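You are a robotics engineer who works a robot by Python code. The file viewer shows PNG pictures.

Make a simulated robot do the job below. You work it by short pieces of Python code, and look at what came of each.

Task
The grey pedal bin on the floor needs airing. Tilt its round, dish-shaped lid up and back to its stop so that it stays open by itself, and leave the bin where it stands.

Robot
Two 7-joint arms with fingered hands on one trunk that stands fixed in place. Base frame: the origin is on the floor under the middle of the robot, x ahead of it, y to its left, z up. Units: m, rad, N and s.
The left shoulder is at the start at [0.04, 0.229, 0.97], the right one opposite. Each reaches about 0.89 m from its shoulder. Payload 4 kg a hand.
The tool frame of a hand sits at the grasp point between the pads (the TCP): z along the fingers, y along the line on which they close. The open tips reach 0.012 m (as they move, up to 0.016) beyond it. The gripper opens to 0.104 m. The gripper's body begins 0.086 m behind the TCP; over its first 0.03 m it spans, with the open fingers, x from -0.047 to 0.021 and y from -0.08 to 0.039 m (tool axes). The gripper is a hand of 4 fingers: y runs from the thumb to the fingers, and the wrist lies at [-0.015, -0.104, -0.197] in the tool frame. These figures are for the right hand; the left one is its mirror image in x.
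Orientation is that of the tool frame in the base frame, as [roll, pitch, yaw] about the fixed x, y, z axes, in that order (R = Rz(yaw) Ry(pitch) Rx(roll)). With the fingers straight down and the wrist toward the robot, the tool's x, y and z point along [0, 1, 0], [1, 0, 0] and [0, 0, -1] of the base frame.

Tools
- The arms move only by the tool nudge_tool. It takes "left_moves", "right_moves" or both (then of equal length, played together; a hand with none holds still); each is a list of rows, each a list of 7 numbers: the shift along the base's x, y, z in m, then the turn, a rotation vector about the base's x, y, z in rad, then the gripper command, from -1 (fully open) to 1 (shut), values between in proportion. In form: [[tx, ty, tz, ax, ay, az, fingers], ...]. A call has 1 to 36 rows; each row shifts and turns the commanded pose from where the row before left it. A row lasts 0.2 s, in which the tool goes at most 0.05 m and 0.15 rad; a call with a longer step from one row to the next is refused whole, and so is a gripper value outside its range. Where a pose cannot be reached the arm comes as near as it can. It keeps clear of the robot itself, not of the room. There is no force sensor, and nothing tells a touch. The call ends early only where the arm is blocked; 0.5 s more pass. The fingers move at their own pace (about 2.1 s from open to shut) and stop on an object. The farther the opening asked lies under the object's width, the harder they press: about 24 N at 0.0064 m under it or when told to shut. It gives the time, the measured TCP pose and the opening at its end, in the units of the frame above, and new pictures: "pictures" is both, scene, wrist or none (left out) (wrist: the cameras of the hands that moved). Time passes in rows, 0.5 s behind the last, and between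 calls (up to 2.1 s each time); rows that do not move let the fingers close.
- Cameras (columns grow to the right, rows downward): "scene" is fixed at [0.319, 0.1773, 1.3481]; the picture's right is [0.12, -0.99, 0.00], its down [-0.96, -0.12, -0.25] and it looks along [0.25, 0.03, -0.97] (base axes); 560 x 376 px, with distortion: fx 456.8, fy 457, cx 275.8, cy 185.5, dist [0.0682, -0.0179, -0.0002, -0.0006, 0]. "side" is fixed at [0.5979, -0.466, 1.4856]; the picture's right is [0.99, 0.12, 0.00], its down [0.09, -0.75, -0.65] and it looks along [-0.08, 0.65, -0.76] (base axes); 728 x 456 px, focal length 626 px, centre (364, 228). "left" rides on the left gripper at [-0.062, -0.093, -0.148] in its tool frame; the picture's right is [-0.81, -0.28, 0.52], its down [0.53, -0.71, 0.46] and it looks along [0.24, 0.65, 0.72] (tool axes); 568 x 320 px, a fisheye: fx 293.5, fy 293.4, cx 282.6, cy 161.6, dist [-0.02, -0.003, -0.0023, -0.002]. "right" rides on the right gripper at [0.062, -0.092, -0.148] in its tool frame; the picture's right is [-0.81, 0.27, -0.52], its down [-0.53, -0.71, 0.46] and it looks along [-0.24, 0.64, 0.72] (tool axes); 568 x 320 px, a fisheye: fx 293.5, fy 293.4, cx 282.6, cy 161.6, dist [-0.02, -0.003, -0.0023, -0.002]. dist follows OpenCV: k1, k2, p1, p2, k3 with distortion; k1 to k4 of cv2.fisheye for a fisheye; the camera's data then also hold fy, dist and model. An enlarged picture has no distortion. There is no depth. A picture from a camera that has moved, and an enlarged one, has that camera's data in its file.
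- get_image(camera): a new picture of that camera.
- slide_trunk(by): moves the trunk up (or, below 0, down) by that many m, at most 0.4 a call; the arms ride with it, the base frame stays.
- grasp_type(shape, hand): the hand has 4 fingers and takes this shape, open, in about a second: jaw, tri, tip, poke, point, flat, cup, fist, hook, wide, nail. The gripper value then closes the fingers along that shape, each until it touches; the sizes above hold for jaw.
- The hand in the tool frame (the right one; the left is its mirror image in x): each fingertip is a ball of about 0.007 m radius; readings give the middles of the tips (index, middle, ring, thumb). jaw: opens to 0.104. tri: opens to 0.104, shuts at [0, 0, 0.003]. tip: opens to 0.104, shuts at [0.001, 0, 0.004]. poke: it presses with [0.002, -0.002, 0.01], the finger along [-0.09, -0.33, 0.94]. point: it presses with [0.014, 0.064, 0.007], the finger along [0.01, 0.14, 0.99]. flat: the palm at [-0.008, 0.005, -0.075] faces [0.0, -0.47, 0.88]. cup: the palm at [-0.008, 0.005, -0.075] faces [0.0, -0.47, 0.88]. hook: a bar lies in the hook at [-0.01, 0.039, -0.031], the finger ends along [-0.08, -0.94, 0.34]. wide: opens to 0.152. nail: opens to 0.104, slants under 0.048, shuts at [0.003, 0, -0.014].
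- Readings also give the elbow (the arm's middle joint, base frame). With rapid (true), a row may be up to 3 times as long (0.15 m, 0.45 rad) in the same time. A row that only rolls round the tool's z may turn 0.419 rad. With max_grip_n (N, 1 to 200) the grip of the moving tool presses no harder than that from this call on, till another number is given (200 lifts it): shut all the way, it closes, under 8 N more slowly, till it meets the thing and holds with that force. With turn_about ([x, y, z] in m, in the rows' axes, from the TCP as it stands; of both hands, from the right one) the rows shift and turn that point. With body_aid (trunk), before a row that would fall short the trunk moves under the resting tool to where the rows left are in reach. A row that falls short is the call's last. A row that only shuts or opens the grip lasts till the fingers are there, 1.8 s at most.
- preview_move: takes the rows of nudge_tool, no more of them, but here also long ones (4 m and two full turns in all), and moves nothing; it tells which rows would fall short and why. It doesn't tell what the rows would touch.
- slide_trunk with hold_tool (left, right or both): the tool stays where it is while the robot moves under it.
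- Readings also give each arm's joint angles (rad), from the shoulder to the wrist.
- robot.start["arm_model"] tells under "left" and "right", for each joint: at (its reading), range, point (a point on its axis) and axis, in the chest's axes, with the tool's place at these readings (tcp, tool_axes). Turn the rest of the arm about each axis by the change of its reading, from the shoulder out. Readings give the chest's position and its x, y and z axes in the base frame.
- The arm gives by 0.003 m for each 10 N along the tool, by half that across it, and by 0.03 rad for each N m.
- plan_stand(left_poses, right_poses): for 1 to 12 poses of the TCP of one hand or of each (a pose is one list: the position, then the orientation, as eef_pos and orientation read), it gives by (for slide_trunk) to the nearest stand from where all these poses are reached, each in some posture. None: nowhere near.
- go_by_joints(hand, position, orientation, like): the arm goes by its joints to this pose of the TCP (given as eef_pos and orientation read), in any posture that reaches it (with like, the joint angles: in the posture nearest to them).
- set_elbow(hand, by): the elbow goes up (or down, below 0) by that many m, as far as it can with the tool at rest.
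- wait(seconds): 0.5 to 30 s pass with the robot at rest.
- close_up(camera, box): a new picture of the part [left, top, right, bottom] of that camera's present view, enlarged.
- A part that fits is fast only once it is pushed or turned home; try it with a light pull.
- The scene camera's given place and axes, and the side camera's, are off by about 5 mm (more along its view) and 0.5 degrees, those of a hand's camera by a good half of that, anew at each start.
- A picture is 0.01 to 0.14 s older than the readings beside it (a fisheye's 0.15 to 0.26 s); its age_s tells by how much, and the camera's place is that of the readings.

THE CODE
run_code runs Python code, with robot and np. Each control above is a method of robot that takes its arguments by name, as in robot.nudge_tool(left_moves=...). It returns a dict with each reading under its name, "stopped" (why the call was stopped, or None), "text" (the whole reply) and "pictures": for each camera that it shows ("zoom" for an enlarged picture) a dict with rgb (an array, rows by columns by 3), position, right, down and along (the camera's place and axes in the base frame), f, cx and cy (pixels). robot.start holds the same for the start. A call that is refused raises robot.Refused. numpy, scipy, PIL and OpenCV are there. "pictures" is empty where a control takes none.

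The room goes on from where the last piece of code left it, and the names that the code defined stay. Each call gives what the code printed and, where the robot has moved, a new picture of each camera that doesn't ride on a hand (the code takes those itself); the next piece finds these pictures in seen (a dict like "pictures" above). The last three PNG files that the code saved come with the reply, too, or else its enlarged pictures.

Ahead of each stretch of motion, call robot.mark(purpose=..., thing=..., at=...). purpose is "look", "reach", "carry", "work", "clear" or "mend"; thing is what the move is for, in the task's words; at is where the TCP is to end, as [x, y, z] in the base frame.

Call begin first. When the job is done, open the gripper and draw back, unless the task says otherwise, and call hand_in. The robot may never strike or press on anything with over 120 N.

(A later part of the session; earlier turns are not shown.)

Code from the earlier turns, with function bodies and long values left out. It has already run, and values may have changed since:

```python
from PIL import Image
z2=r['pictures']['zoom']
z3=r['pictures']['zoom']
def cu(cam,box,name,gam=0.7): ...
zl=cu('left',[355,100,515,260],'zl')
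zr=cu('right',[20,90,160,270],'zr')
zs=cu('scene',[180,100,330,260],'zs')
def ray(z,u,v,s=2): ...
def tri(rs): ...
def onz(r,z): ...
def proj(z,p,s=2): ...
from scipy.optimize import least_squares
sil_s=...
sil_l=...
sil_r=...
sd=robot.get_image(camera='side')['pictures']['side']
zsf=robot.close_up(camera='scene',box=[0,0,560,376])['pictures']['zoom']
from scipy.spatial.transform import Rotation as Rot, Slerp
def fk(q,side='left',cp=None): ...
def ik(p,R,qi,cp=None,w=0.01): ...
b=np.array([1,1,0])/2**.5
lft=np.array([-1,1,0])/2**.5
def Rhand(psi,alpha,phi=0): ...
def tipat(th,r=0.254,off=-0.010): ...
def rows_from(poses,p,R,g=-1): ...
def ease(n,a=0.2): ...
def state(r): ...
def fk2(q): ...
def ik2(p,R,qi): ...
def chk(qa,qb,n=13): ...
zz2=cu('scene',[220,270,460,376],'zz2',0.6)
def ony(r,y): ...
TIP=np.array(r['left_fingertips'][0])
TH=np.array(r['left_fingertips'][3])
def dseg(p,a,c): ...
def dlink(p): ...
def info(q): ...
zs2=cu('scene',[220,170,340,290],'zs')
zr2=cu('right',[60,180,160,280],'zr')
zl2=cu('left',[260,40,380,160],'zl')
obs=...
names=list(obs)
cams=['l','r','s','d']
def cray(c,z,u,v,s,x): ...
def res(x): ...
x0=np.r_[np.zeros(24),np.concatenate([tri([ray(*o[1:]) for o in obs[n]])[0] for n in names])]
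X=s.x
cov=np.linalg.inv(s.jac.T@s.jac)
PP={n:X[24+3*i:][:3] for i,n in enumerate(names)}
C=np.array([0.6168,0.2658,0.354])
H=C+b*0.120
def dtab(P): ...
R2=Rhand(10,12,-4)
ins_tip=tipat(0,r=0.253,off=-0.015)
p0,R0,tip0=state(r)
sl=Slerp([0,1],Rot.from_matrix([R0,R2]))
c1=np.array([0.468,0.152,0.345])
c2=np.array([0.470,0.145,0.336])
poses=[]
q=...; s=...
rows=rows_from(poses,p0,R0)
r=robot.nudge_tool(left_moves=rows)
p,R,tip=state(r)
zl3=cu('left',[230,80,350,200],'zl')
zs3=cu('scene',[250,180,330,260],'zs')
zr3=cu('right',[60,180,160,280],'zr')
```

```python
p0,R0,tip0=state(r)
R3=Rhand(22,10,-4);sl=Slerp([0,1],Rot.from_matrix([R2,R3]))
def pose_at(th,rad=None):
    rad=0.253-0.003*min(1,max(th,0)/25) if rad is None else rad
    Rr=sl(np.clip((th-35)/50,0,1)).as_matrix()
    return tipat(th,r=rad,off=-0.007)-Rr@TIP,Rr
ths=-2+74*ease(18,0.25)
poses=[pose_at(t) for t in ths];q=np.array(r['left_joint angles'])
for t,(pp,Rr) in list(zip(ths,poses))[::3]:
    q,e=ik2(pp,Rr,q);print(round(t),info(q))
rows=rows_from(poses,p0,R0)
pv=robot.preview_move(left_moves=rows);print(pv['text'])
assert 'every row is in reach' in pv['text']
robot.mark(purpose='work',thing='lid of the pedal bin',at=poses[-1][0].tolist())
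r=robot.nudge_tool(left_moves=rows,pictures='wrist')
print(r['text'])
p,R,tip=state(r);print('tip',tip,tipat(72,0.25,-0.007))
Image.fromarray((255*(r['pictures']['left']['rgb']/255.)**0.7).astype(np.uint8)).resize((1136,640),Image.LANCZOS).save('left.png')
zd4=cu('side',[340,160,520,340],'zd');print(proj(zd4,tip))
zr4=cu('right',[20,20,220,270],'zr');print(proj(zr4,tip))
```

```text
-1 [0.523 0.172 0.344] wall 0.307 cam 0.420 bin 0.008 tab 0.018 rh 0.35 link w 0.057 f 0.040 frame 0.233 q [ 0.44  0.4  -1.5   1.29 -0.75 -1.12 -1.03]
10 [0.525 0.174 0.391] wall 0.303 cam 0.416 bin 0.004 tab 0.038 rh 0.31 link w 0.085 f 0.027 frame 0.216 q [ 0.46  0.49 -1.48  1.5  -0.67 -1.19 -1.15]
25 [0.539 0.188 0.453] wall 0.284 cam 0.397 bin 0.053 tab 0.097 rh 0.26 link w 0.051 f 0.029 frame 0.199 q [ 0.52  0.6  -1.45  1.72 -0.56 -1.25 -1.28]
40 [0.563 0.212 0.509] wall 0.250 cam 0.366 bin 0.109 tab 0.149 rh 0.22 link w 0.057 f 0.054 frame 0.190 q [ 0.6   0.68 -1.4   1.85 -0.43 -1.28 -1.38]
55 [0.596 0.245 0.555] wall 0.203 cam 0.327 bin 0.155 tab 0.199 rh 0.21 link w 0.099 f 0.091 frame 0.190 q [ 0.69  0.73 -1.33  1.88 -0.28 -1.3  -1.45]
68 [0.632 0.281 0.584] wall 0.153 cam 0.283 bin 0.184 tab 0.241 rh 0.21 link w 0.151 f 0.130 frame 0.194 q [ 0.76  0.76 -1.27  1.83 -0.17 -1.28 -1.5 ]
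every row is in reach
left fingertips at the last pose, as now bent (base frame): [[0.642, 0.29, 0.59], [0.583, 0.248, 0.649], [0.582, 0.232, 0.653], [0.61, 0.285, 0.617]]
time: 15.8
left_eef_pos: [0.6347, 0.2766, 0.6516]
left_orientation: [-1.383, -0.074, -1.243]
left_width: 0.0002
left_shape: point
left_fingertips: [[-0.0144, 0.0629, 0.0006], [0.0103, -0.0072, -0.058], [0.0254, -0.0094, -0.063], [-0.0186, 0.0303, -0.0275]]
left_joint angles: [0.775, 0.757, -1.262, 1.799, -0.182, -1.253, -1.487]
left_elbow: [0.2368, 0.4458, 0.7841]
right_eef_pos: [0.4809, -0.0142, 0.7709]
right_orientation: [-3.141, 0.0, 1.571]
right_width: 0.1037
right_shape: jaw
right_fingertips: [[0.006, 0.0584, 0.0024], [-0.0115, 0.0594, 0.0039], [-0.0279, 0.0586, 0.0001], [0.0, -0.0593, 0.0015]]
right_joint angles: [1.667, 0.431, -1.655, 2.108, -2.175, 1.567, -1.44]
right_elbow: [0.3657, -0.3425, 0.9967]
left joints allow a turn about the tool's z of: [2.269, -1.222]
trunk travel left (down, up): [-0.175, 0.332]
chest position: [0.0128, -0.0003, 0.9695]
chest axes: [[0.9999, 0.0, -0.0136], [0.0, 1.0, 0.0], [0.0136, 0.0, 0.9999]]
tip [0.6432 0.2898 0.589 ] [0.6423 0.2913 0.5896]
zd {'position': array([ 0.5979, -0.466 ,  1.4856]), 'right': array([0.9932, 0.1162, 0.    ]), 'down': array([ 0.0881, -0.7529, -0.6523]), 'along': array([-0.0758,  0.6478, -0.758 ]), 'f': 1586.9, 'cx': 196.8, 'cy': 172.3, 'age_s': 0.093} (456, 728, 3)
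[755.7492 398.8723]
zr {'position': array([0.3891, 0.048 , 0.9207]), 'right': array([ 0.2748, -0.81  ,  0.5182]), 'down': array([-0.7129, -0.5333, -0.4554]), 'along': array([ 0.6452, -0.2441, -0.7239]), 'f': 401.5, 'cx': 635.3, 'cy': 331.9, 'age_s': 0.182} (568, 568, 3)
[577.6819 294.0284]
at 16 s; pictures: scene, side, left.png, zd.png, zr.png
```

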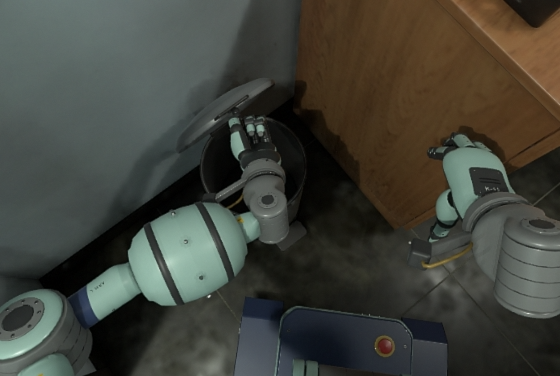

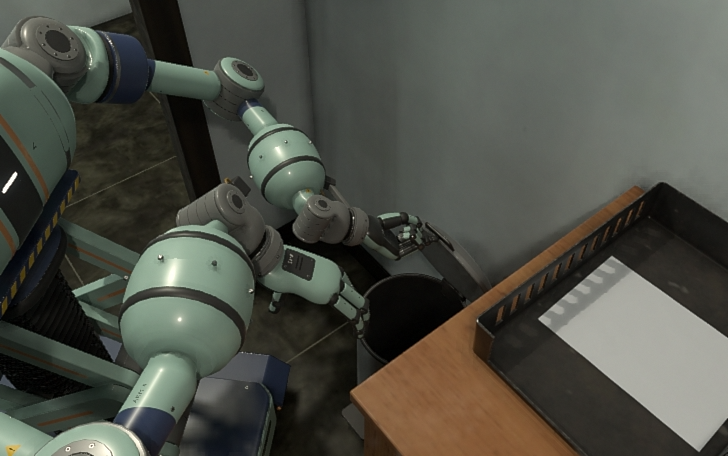

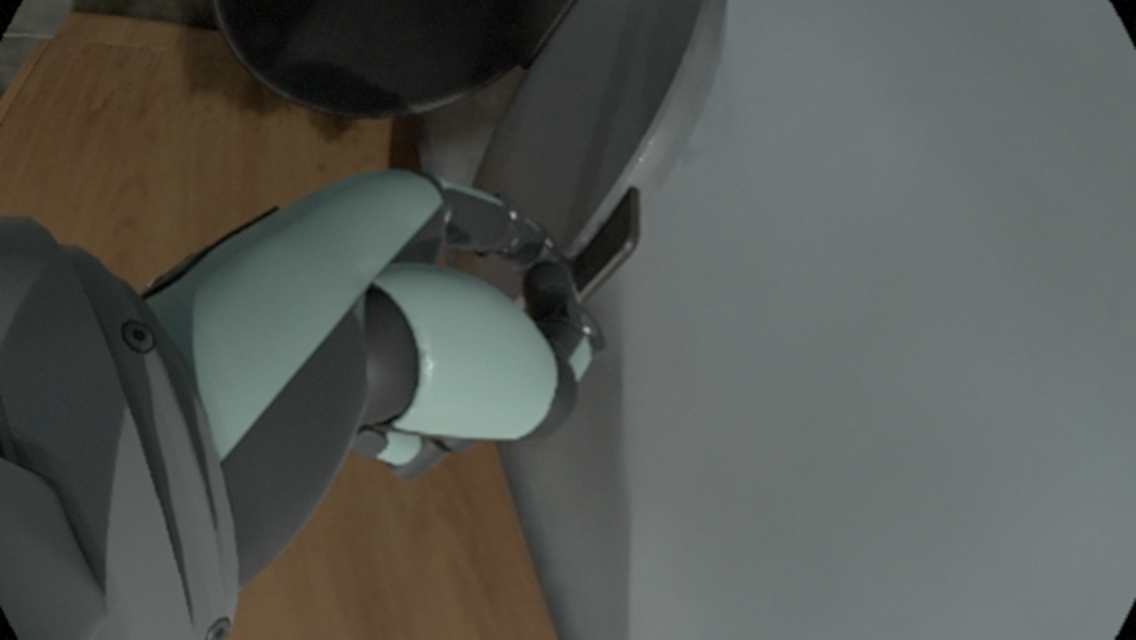

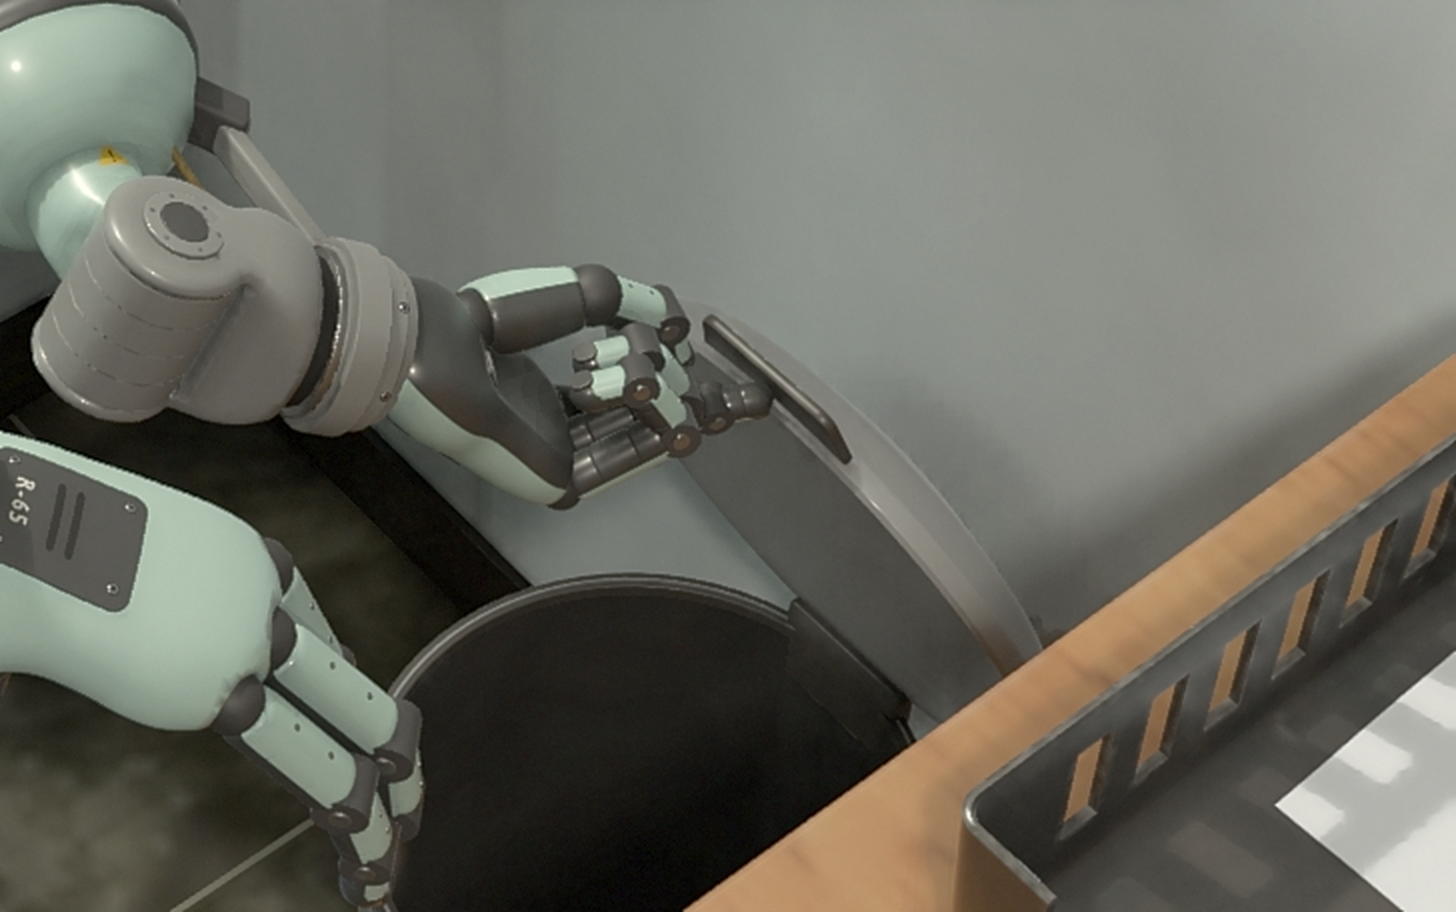

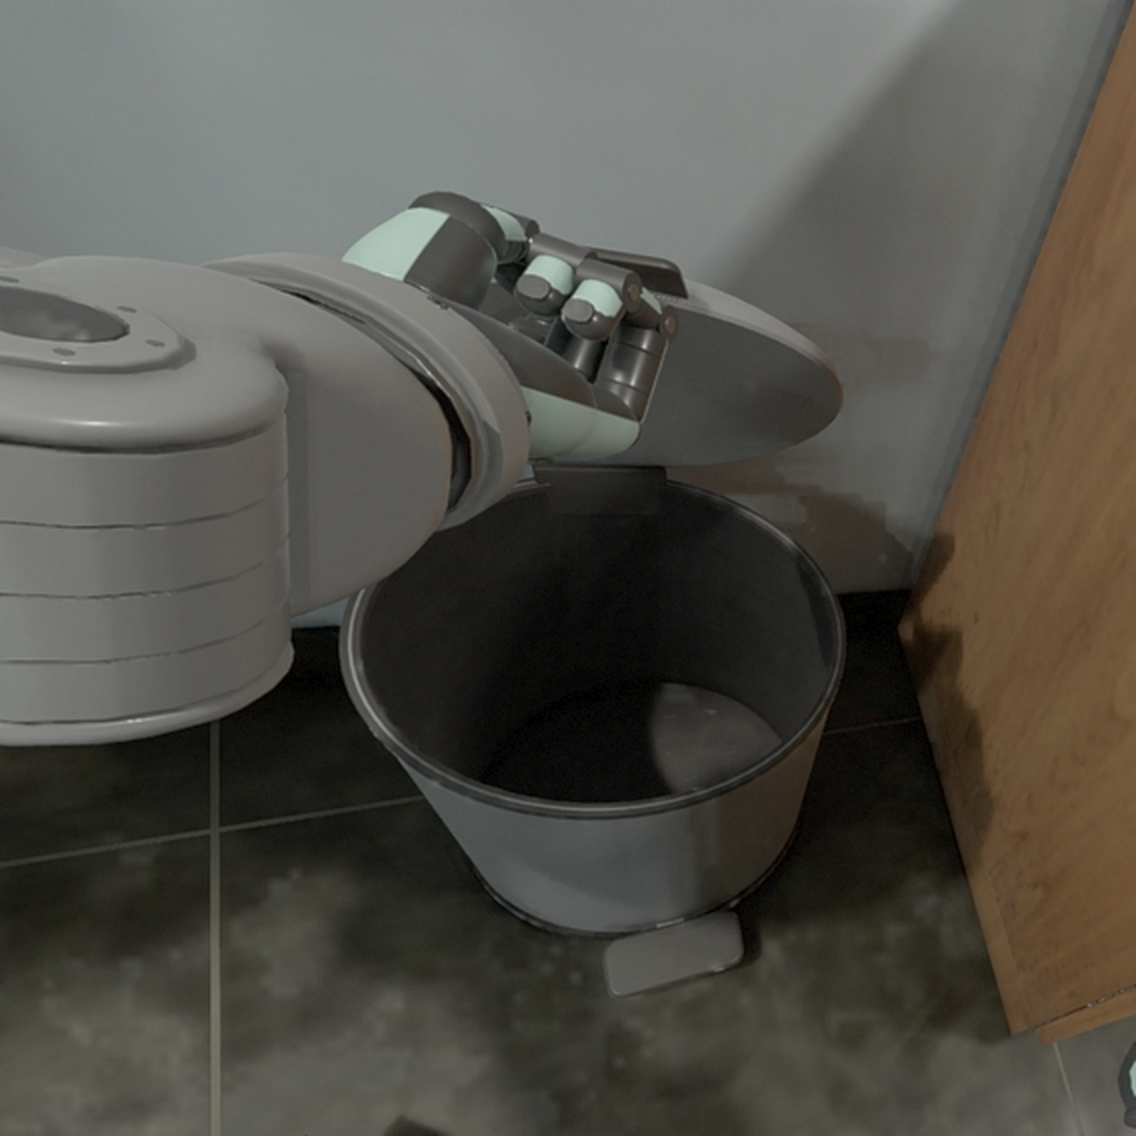

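```python
p0,R0,tip0=state(r)
ths=72+18*np.cumsum([1.5,2.5,3,3,2.5,2,1.5,1,1])/18
poses=[pose_at(t) for t in ths]
rows=rows_from(poses,p0,R0)
robot.mark(purpose='work',thing='lid of the pedal bin',at=poses[-1][0].tolist())
r=robot.nudge_tool(left_moves=rows)
print(r['text'])
p,R,tip=state(r);print('tip',tip,tipat(90,0.25,-0.007))
zl5=cu('left',[220,40,400,220],'zl');print(proj(zl5,tip))
zd5=cu('side',[380,160,520,320],'zd');print(proj(zd5,tip))
zs5=cu('scene',[150,30,330,210],'zs');print(proj(zs5,tip))
```

```text
time: 18.0
left_eef_pos: [0.6887, 0.3317, 0.6683]
left_orientation: [-1.393, -0.066, -1.19]
left_width: 0.0002
left_shape: point
left_fingertips: [[-0.0127, 0.0625, 0.0002], [0.0103, -0.0072, -0.058], [0.0254, -0.0094, -0.063], [-0.0186, 0.0303, -0.0275]]
left_joint angles: [0.857, 0.763, -1.215, 1.616, -0.068, -1.127, -1.553]
left_elbow: [0.2513, 0.4477, 0.8012]
right_eef_pos: [0.4809, -0.0142, 0.7709]
right_orientation: [-3.141, 0.0, 1.571]
right_width: 0.1037
right_shape: jaw
right_fingertips: [[0.006, 0.0584, 0.0024], [-0.0115, 0.0594, 0.0039], [-0.0279, 0.0586, 0.0001], [0.0, -0.0593, 0.0015]]
right_joint angles: [1.667, 0.431, -1.655, 2.108, -2.175, 1.567, -1.44]
right_elbow: [0.3657, -0.3425, 0.9967]
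left joints allow a turn about the tool's z of: [2.618, -4.363]
trunk travel left (down, up): [-0.175, 0.332]
chest position: [0.0129, -0.0003, 0.9695]
chest axes: [[0.9999, 0.0, -0.0137], [0.0, 1.0, 0.0], [0.0137, 0.0, 0.9999]]
tip [0.6959 0.3439 0.6061] [0.6967 0.3457 0.604 ]
zl {'position': array([0.5139, 0.3332, 0.7282]), 'right': array([0.1175, 0.9438, 0.3089]), 'down': array([ 0.4787, -0.3264,  0.8151]), 'along': array([ 0.8702,  0.0521, -0.4901]), 'f': 827.4, 'cx': 191.1, 'cy': 390.2, 'age_s': 0.213} (568, 568, 3)
[335.5064 661.0039]
zd {'position': array([ 0.5979, -0.466 ,  1.4856]), 'right': array([0.9932, 0.1162, 0.    ]), 'down': array([ 0.0881, -0.7529, -0.6523]), 'along': array([-0.0758,  0.6478, -0.758 ]), 'f': 1785.3, 'cx': 118.9, 'cy': 193.8, 'age_s': 0.095} (456, 728, 3)
[815.8279 305.3521]
zs {'position': array([0.319 , 0.1773, 1.3481]), 'right': array([ 0.1199, -0.9928,  0.    ]), 'down': array([-0.9607, -0.1161, -0.252 ]), 'along': array([ 0.2502,  0.0302, -0.9677]), 'f': 960.0, 'cx': 354.5, 'cy': 324.0, 'age_s': 0.06} (375, 560, 3)
[427.177  191.6407]
at 18 s; pictures: scene, side, zl.png, zd.png, zs.png
```

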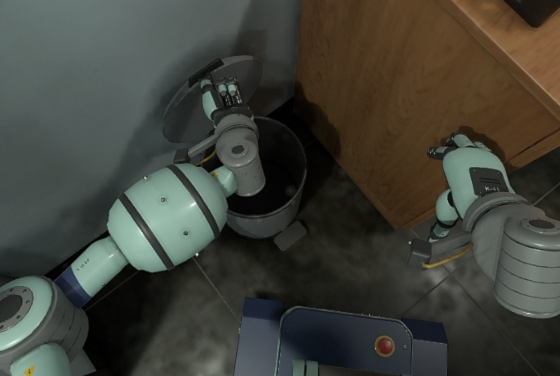

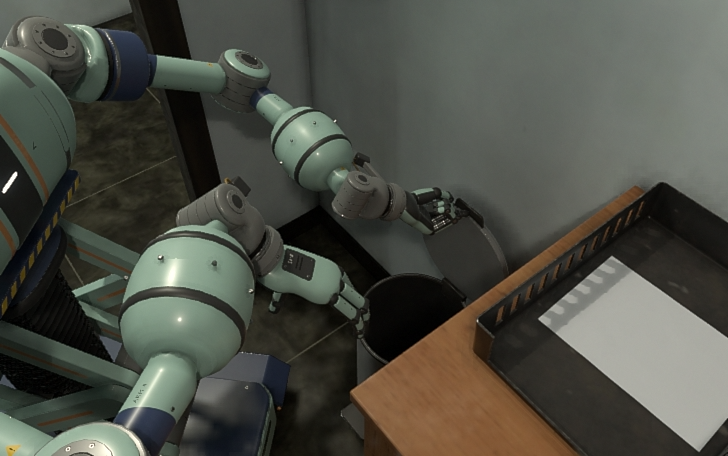

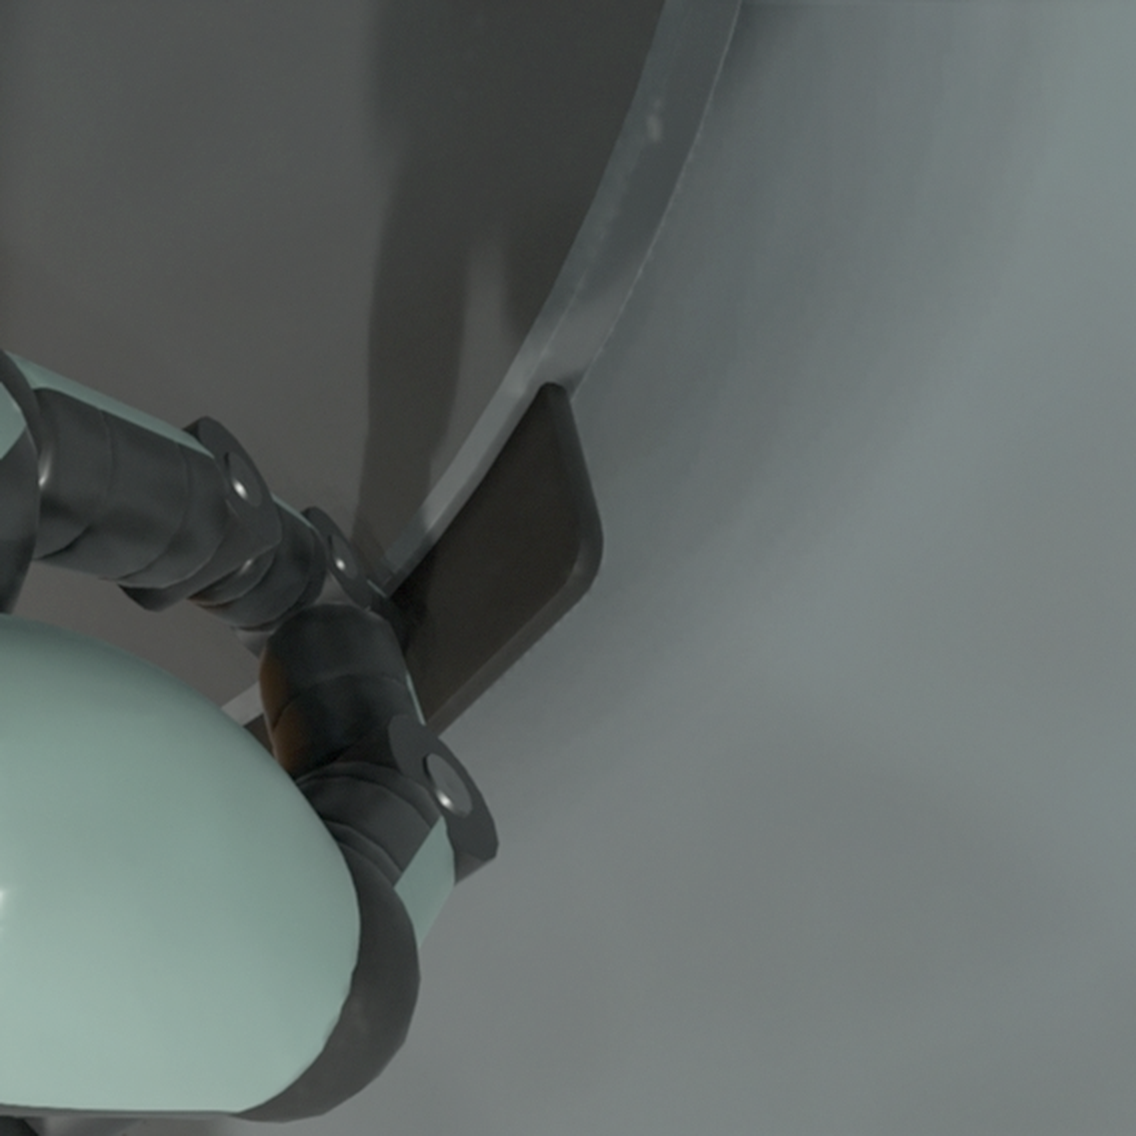

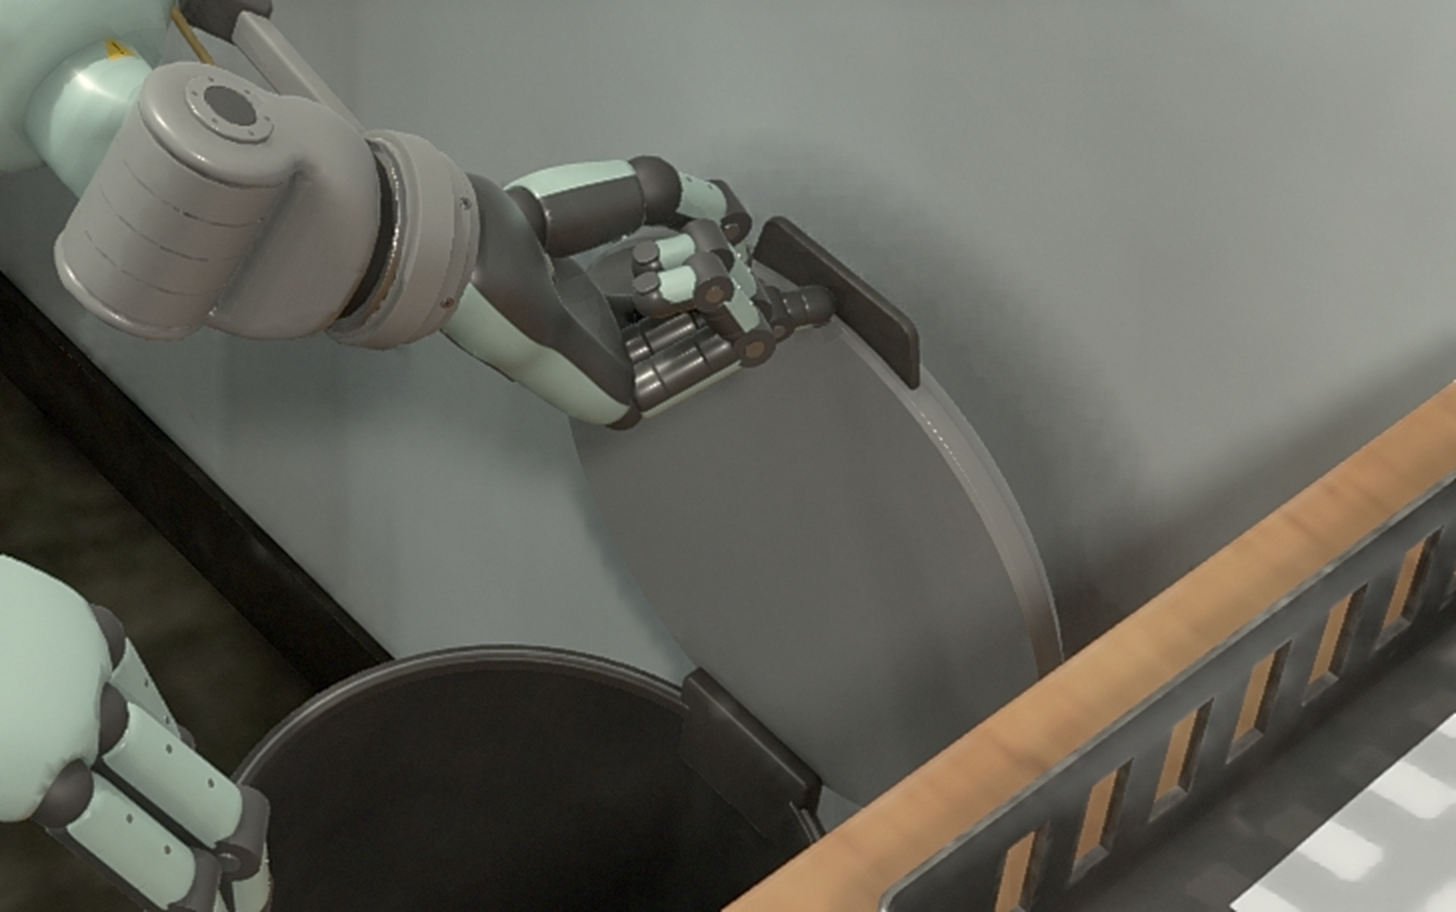

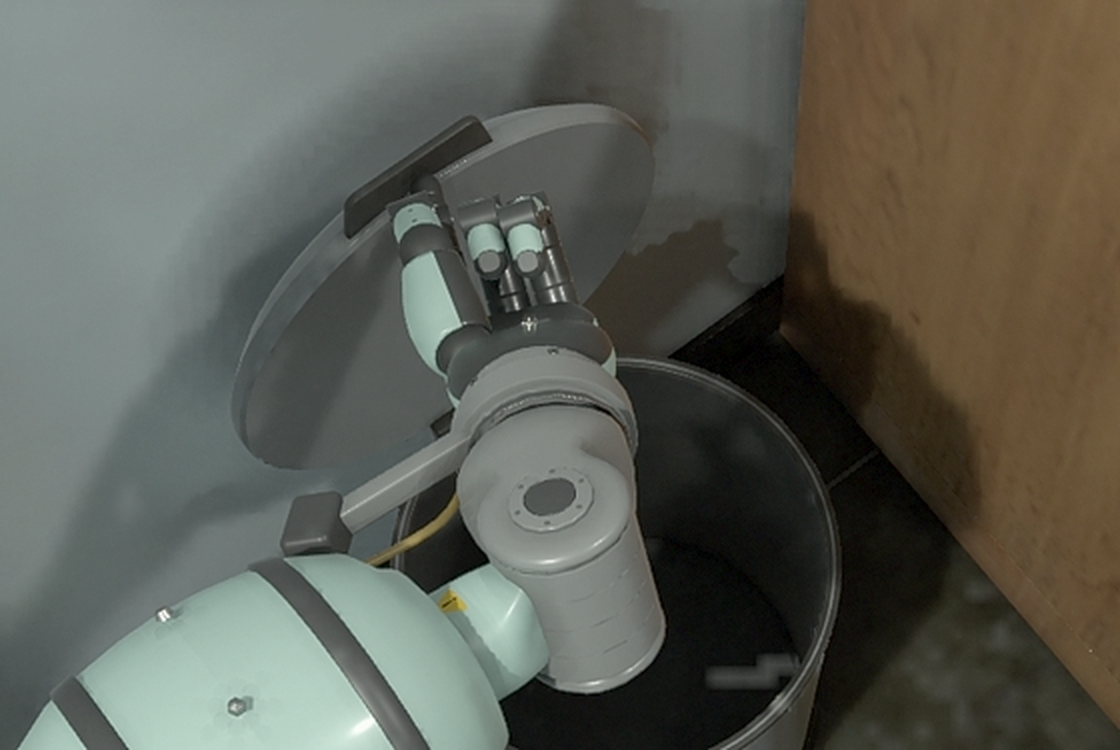

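```python
zs6=robot.close_up(camera='scene',box=[250,180,330,260])['pictures']['zoom']
zr6=robot.close_up(camera='right',box=[20,20,220,270])['pictures']['zoom']
zd6=robot.close_up(camera='side',box=[340,160,520,340])['pictures']['zoom']
def g(z): return (255*(z['rgb']/255.)**0.6).astype(np.uint8)
def ov(a,c,name,s=2):
    A=g(a).mean(2);B=g(c).mean(2);im=np.dstack([A,B,B]).astype(np.uint8)
    Image.fromarray(im).resize((im.shape[1]*s,im.shape[0]*s),Image.LANCZOS).save(name)
ov(z3,zs6,'o1.png');ov(zr4,zr6,'o2.png');ov(zd4,zd6,'o3.png')
for nm,v in {'cL':[cray('l',zl5,610,570,2,X),cray('d',zd5,772,212,2,X),cray('s',zs5,342,203,2,X)],
 'cR':[cray('d',zd5,920,325,2,X),cray('s',zs5,474,111,2,X)],
 'rootL':[cray('l',zl5,547,384,2,X),cray('d',zd5,752,255,2,X),cray('s',zs5,347,238,2,X)],
 'rootR':[cray('d',zd5,912,390,2,X),cray('s',zs5,492,142,2,X)]}.items():
    P,e=tri(v);d=P-H;print(nm,P,e,'u',d@b,'v',d@lft,'z',d[2],np.degrees(np.arctan2(d[2],-d@b)))
```

```text
cL [0.6774 0.3755 0.6208] [0.0018, 0.0022, 0.0009] u 0.0004438228899848912 v 0.03467406725401313 z 0.2668093285550158 90.0953083429675
cR [0.7262 0.3286 0.6198] [0.0005, 0.0005] u 0.0017883236144844064 v -0.032991962817812956 z 0.26577529978254755 90.38552058554664
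rootL [0.6735 0.378  0.5952] [0.001, 0.0014, 0.0005] u -0.0005565036866743072 v 0.039194829051823504 z 0.24116686877884108 89.86778757754927
rootR [0.7275 0.3242 0.5926] [0.0005, 0.0005] u -0.000452453936796794 v -0.03699891872407617 z 0.23861686188501963 89.89135860002025
at 18 s; pictures: o1.png, o2.png, o3.png
```

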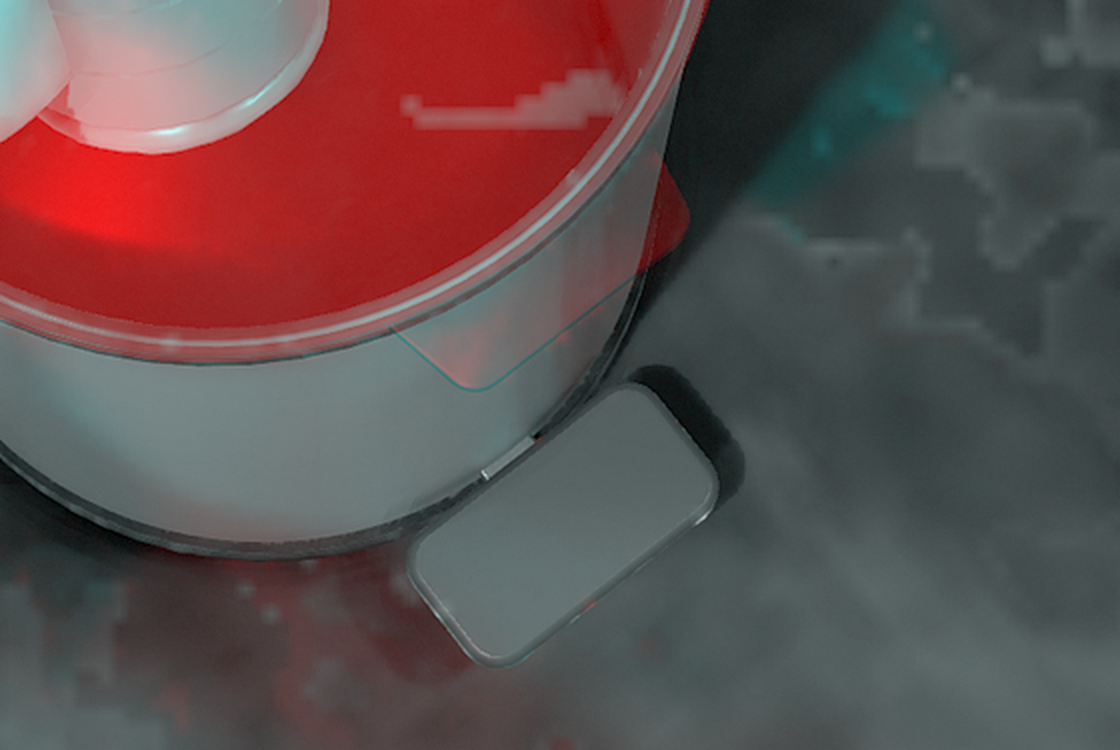

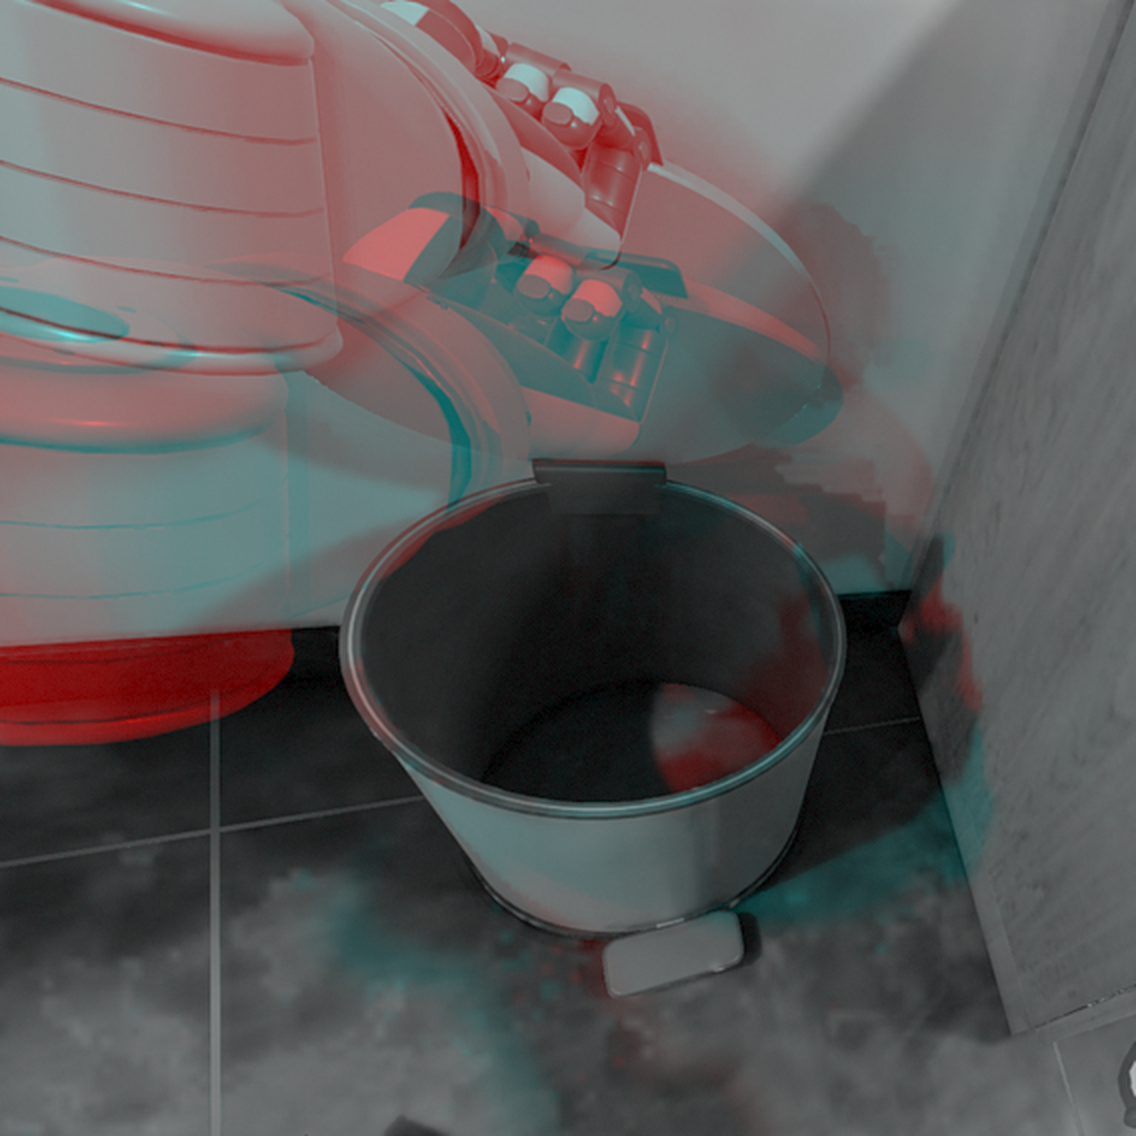

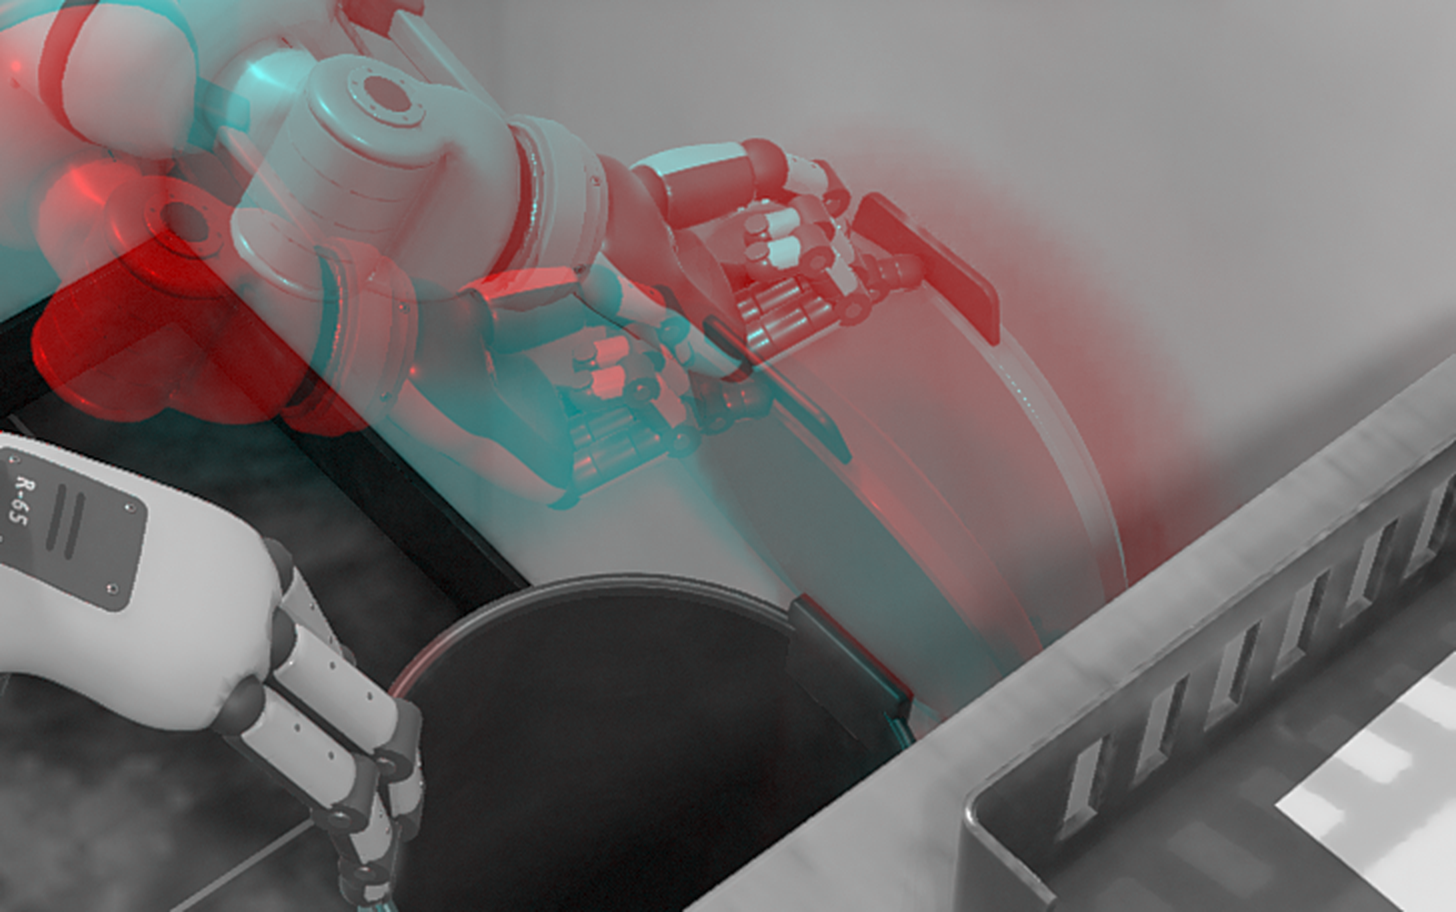

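```python
zd5=robot.close_up(camera='side',box=[380,160,520,320])['pictures']['zoom']
pa,Ra=pose_at(90)
poses=[pose_at(t) for t in (90.6,91.3,92)]
rows=rows_from(poses,pa,Ra)
robot.mark(purpose='work',thing='lid of the pedal bin',at=poses[-1][0].tolist())
r=robot.nudge_tool(left_moves=rows)
print(r['text'])
p,R,tip=state(r);print('tip',tip,tipat(92,0.25,-0.007))
zd7=robot.close_up(camera='side',box=[380,160,520,320])['pictures']['zoom']
zs7=robot.close_up(camera='scene',box=[250,180,330,260])['pictures']['zoom']
ov(zd5,zd7,'o1.png');ov(z3,zs7,'o2.png')
zl7=cu('left',[220,40,400,220],'zl')
```

```text
time: 18.9
left_eef_pos: [0.6956, 0.3384, 0.6678]
left_orientation: [-1.39, -0.066, -1.191]
left_width: 0.0002
left_shape: point
left_fingertips: [[-0.0127, 0.0625, 0.0002], [0.0103, -0.0072, -0.058], [0.0254, -0.0094, -0.063], [-0.0186, 0.0303, -0.0275]]
left_joint angles: [0.864, 0.761, -1.213, 1.588, -0.061, -1.103, -1.559]
left_elbow: [0.2505, 0.4441, 0.8035]
right_eef_pos: [0.4809, -0.0142, 0.7709]
right_orientation: [-3.141, 0.0, 1.571]
right_width: 0.1037
right_shape: jaw
right_fingertips: [[0.006, 0.0584, 0.0024], [-0.0115, 0.0594, 0.0039], [-0.0279, 0.0586, 0.0001], [0.0, -0.0593, 0.0015]]
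right_joint angles: [1.667, 0.431, -1.655, 2.11, -2.175, 1.567, -1.44]
right_elbow: [0.3657, -0.3425, 0.9967]
left joints allow a turn about the tool's z of: [2.443, -3.316]
trunk travel left (down, up): [-0.175, 0.332]
chest position: [0.0128, -0.0003, 0.9695]
chest axes: [[0.9999, 0.0, -0.0137], [0.0, 1.0, -0.0001], [0.0137, 0.0001, 0.9999]]
tip [0.703  0.3506 0.6057] [0.7029 0.3519 0.6041]
zl {'position': array([0.5199, 0.3385, 0.7291]), 'right': array([0.1153, 0.9439, 0.3094]), 'down': array([ 0.4787, -0.3257,  0.8153]), 'along': array([ 0.8704,  0.0541, -0.4895]), 'f': 827.4, 'cx': 191.1, 'cy': 390.2, 'age_s': 0.214} (568, 568, 3)
at 19 s; pictures: scene, side, o1.png, o2.png, zl.png
```

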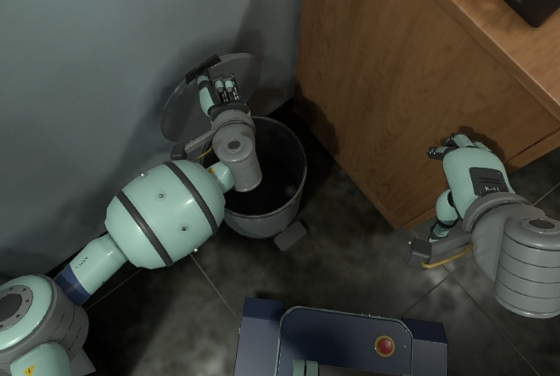

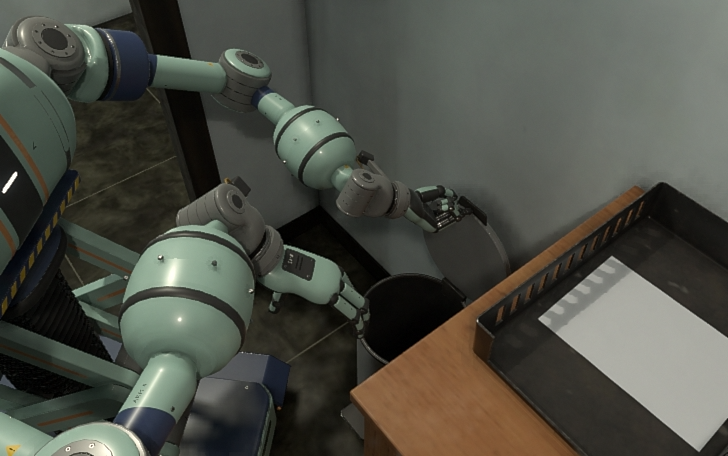

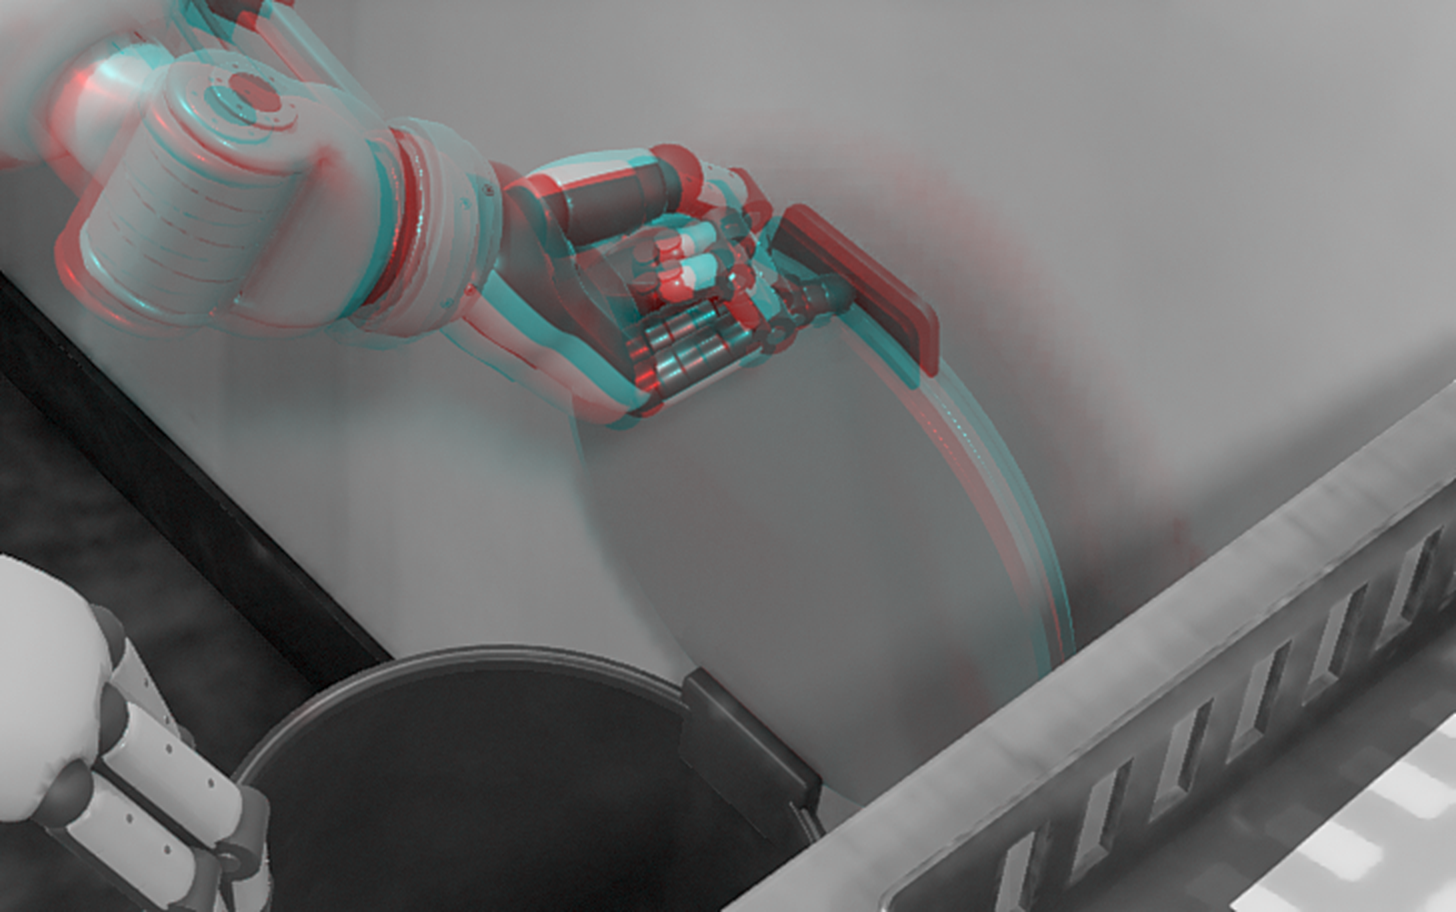

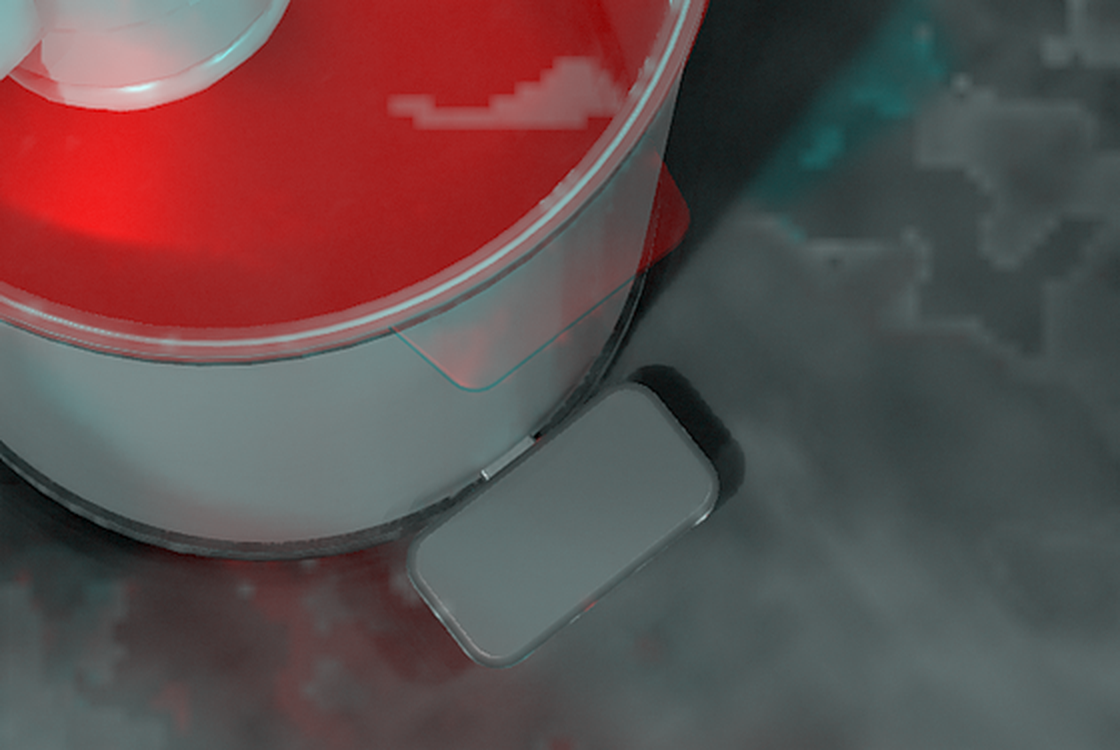

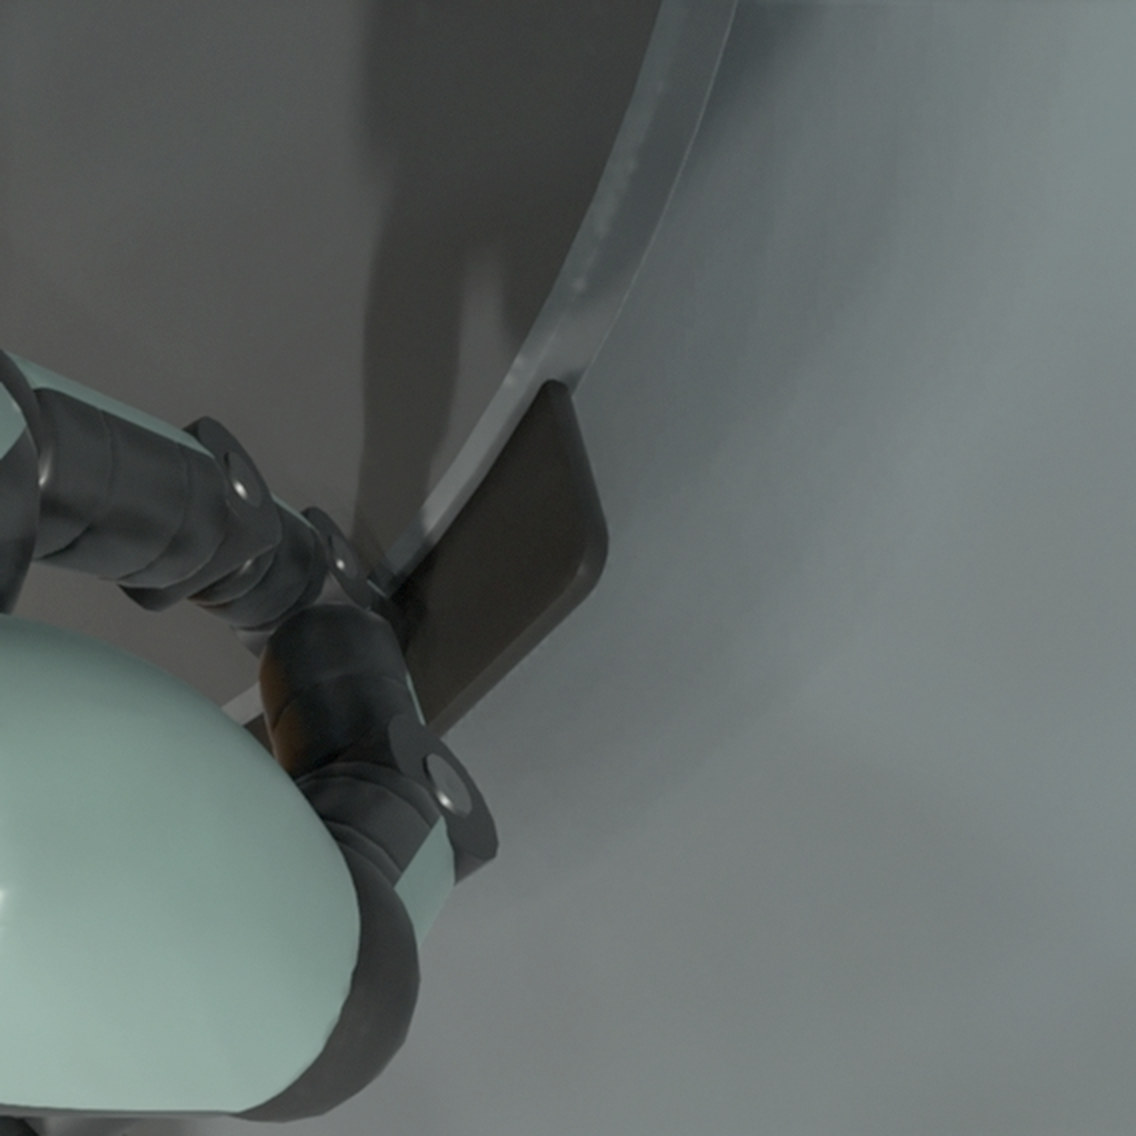

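```python
for P in (onz(cray('s',zs,100,508,2,X),0),onz(cray('s',zz2,0,0,2,X),0)*0+onz(cray('r',zr,125,474,2,X),0)): print('skirt foot u',(P-H)@b)
print('corner',tri([cray('s',zsf,95,550,2,X),cray('d',sd,638,412,2,X)]))
for h in (0.08,0.1): print(h,[(onz(cray('s',zs,*pp,2,X),h)-H)@b for pp in ((0,518),(292,305),(720,5))],[(onz(cray('r',zr,*pp,2,X),h)-H)@b for pp in ((0,404),(290,385))],[(onz(cray('l',zl,*pp,2,X),h)-H)@b for pp in ((0,1050),(120,650))])
def push(a,c,n=3):
    global r,zd7
    pa,Ra=pose_at(a);poses=[pose_at(t) for t in np.linspace(a,c,n+1)[1:]]
    robot.mark(purpose='work',thing='lid of the pedal bin',at=poses[-1][0].tolist())
    r=robot.nudge_tool(left_moves=rows_from(poses,pa,Ra))
    p,R,tip=state(r);print(r['stopped'],'tip',tip,tipat(c,0.25,-0.007),r['left_fingertips'][0])
    zn=robot.close_up(camera='side',box=[380,160,520,320])['pictures']['zoom']
    zs7=robot.close_up(camera='scene',box=[250,180,330,260])['pictures']['zoom']
    ov(zd7,zn,'o1.png');ov(z3,zs7,'o2.png');zd7=zn
    return cu('left',[220,40,400,220],'zl')
zl8=push(92,95)
```

```text
skirt foot u 0.045082762942510124
skirt foot u 0.04849877428344833
corner (array([0.315 , 0.7822, 0.1131]), [0.0027, 0.0027])
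0.08 [np.float64(0.05071142968600455), np.float64(0.052856250554840625), np.float64(0.04953237632591851)] [np.float64(0.051664468469275554), np.float64(0.05188110203089255)] [np.float64(0.05234656493265997), np.float64(0.05284754032631393)]
0.1 [np.float64(0.04371177642501344), np.float64(0.045822769489627935), np.float64(0.04255131892382232)] [np.float64(0.04003742046619109), np.float64(0.04024888870680986)] [np.float64(0.04530979141214617), np.float64(0.04579814593125353)]
None tip [0.7128 0.3603 0.6046] [0.7121 0.3611 0.6037] [-0.0127, 0.0625, 0.0002]
zl {'position': array([0.5306, 0.3476, 0.7269]), 'right': array([0.1151, 0.9438, 0.3097]), 'down': array([ 0.4786, -0.3259,  0.8153]), 'along': array([ 0.8704,  0.0544, -0.4892]), 'f': 827.4, 'cx': 191.1, 'cy': 390.2, 'age_s': 0.211} (568, 568, 3)
at 20 s; pictures: scene, side, o1.png, o2.png, zl.png
```

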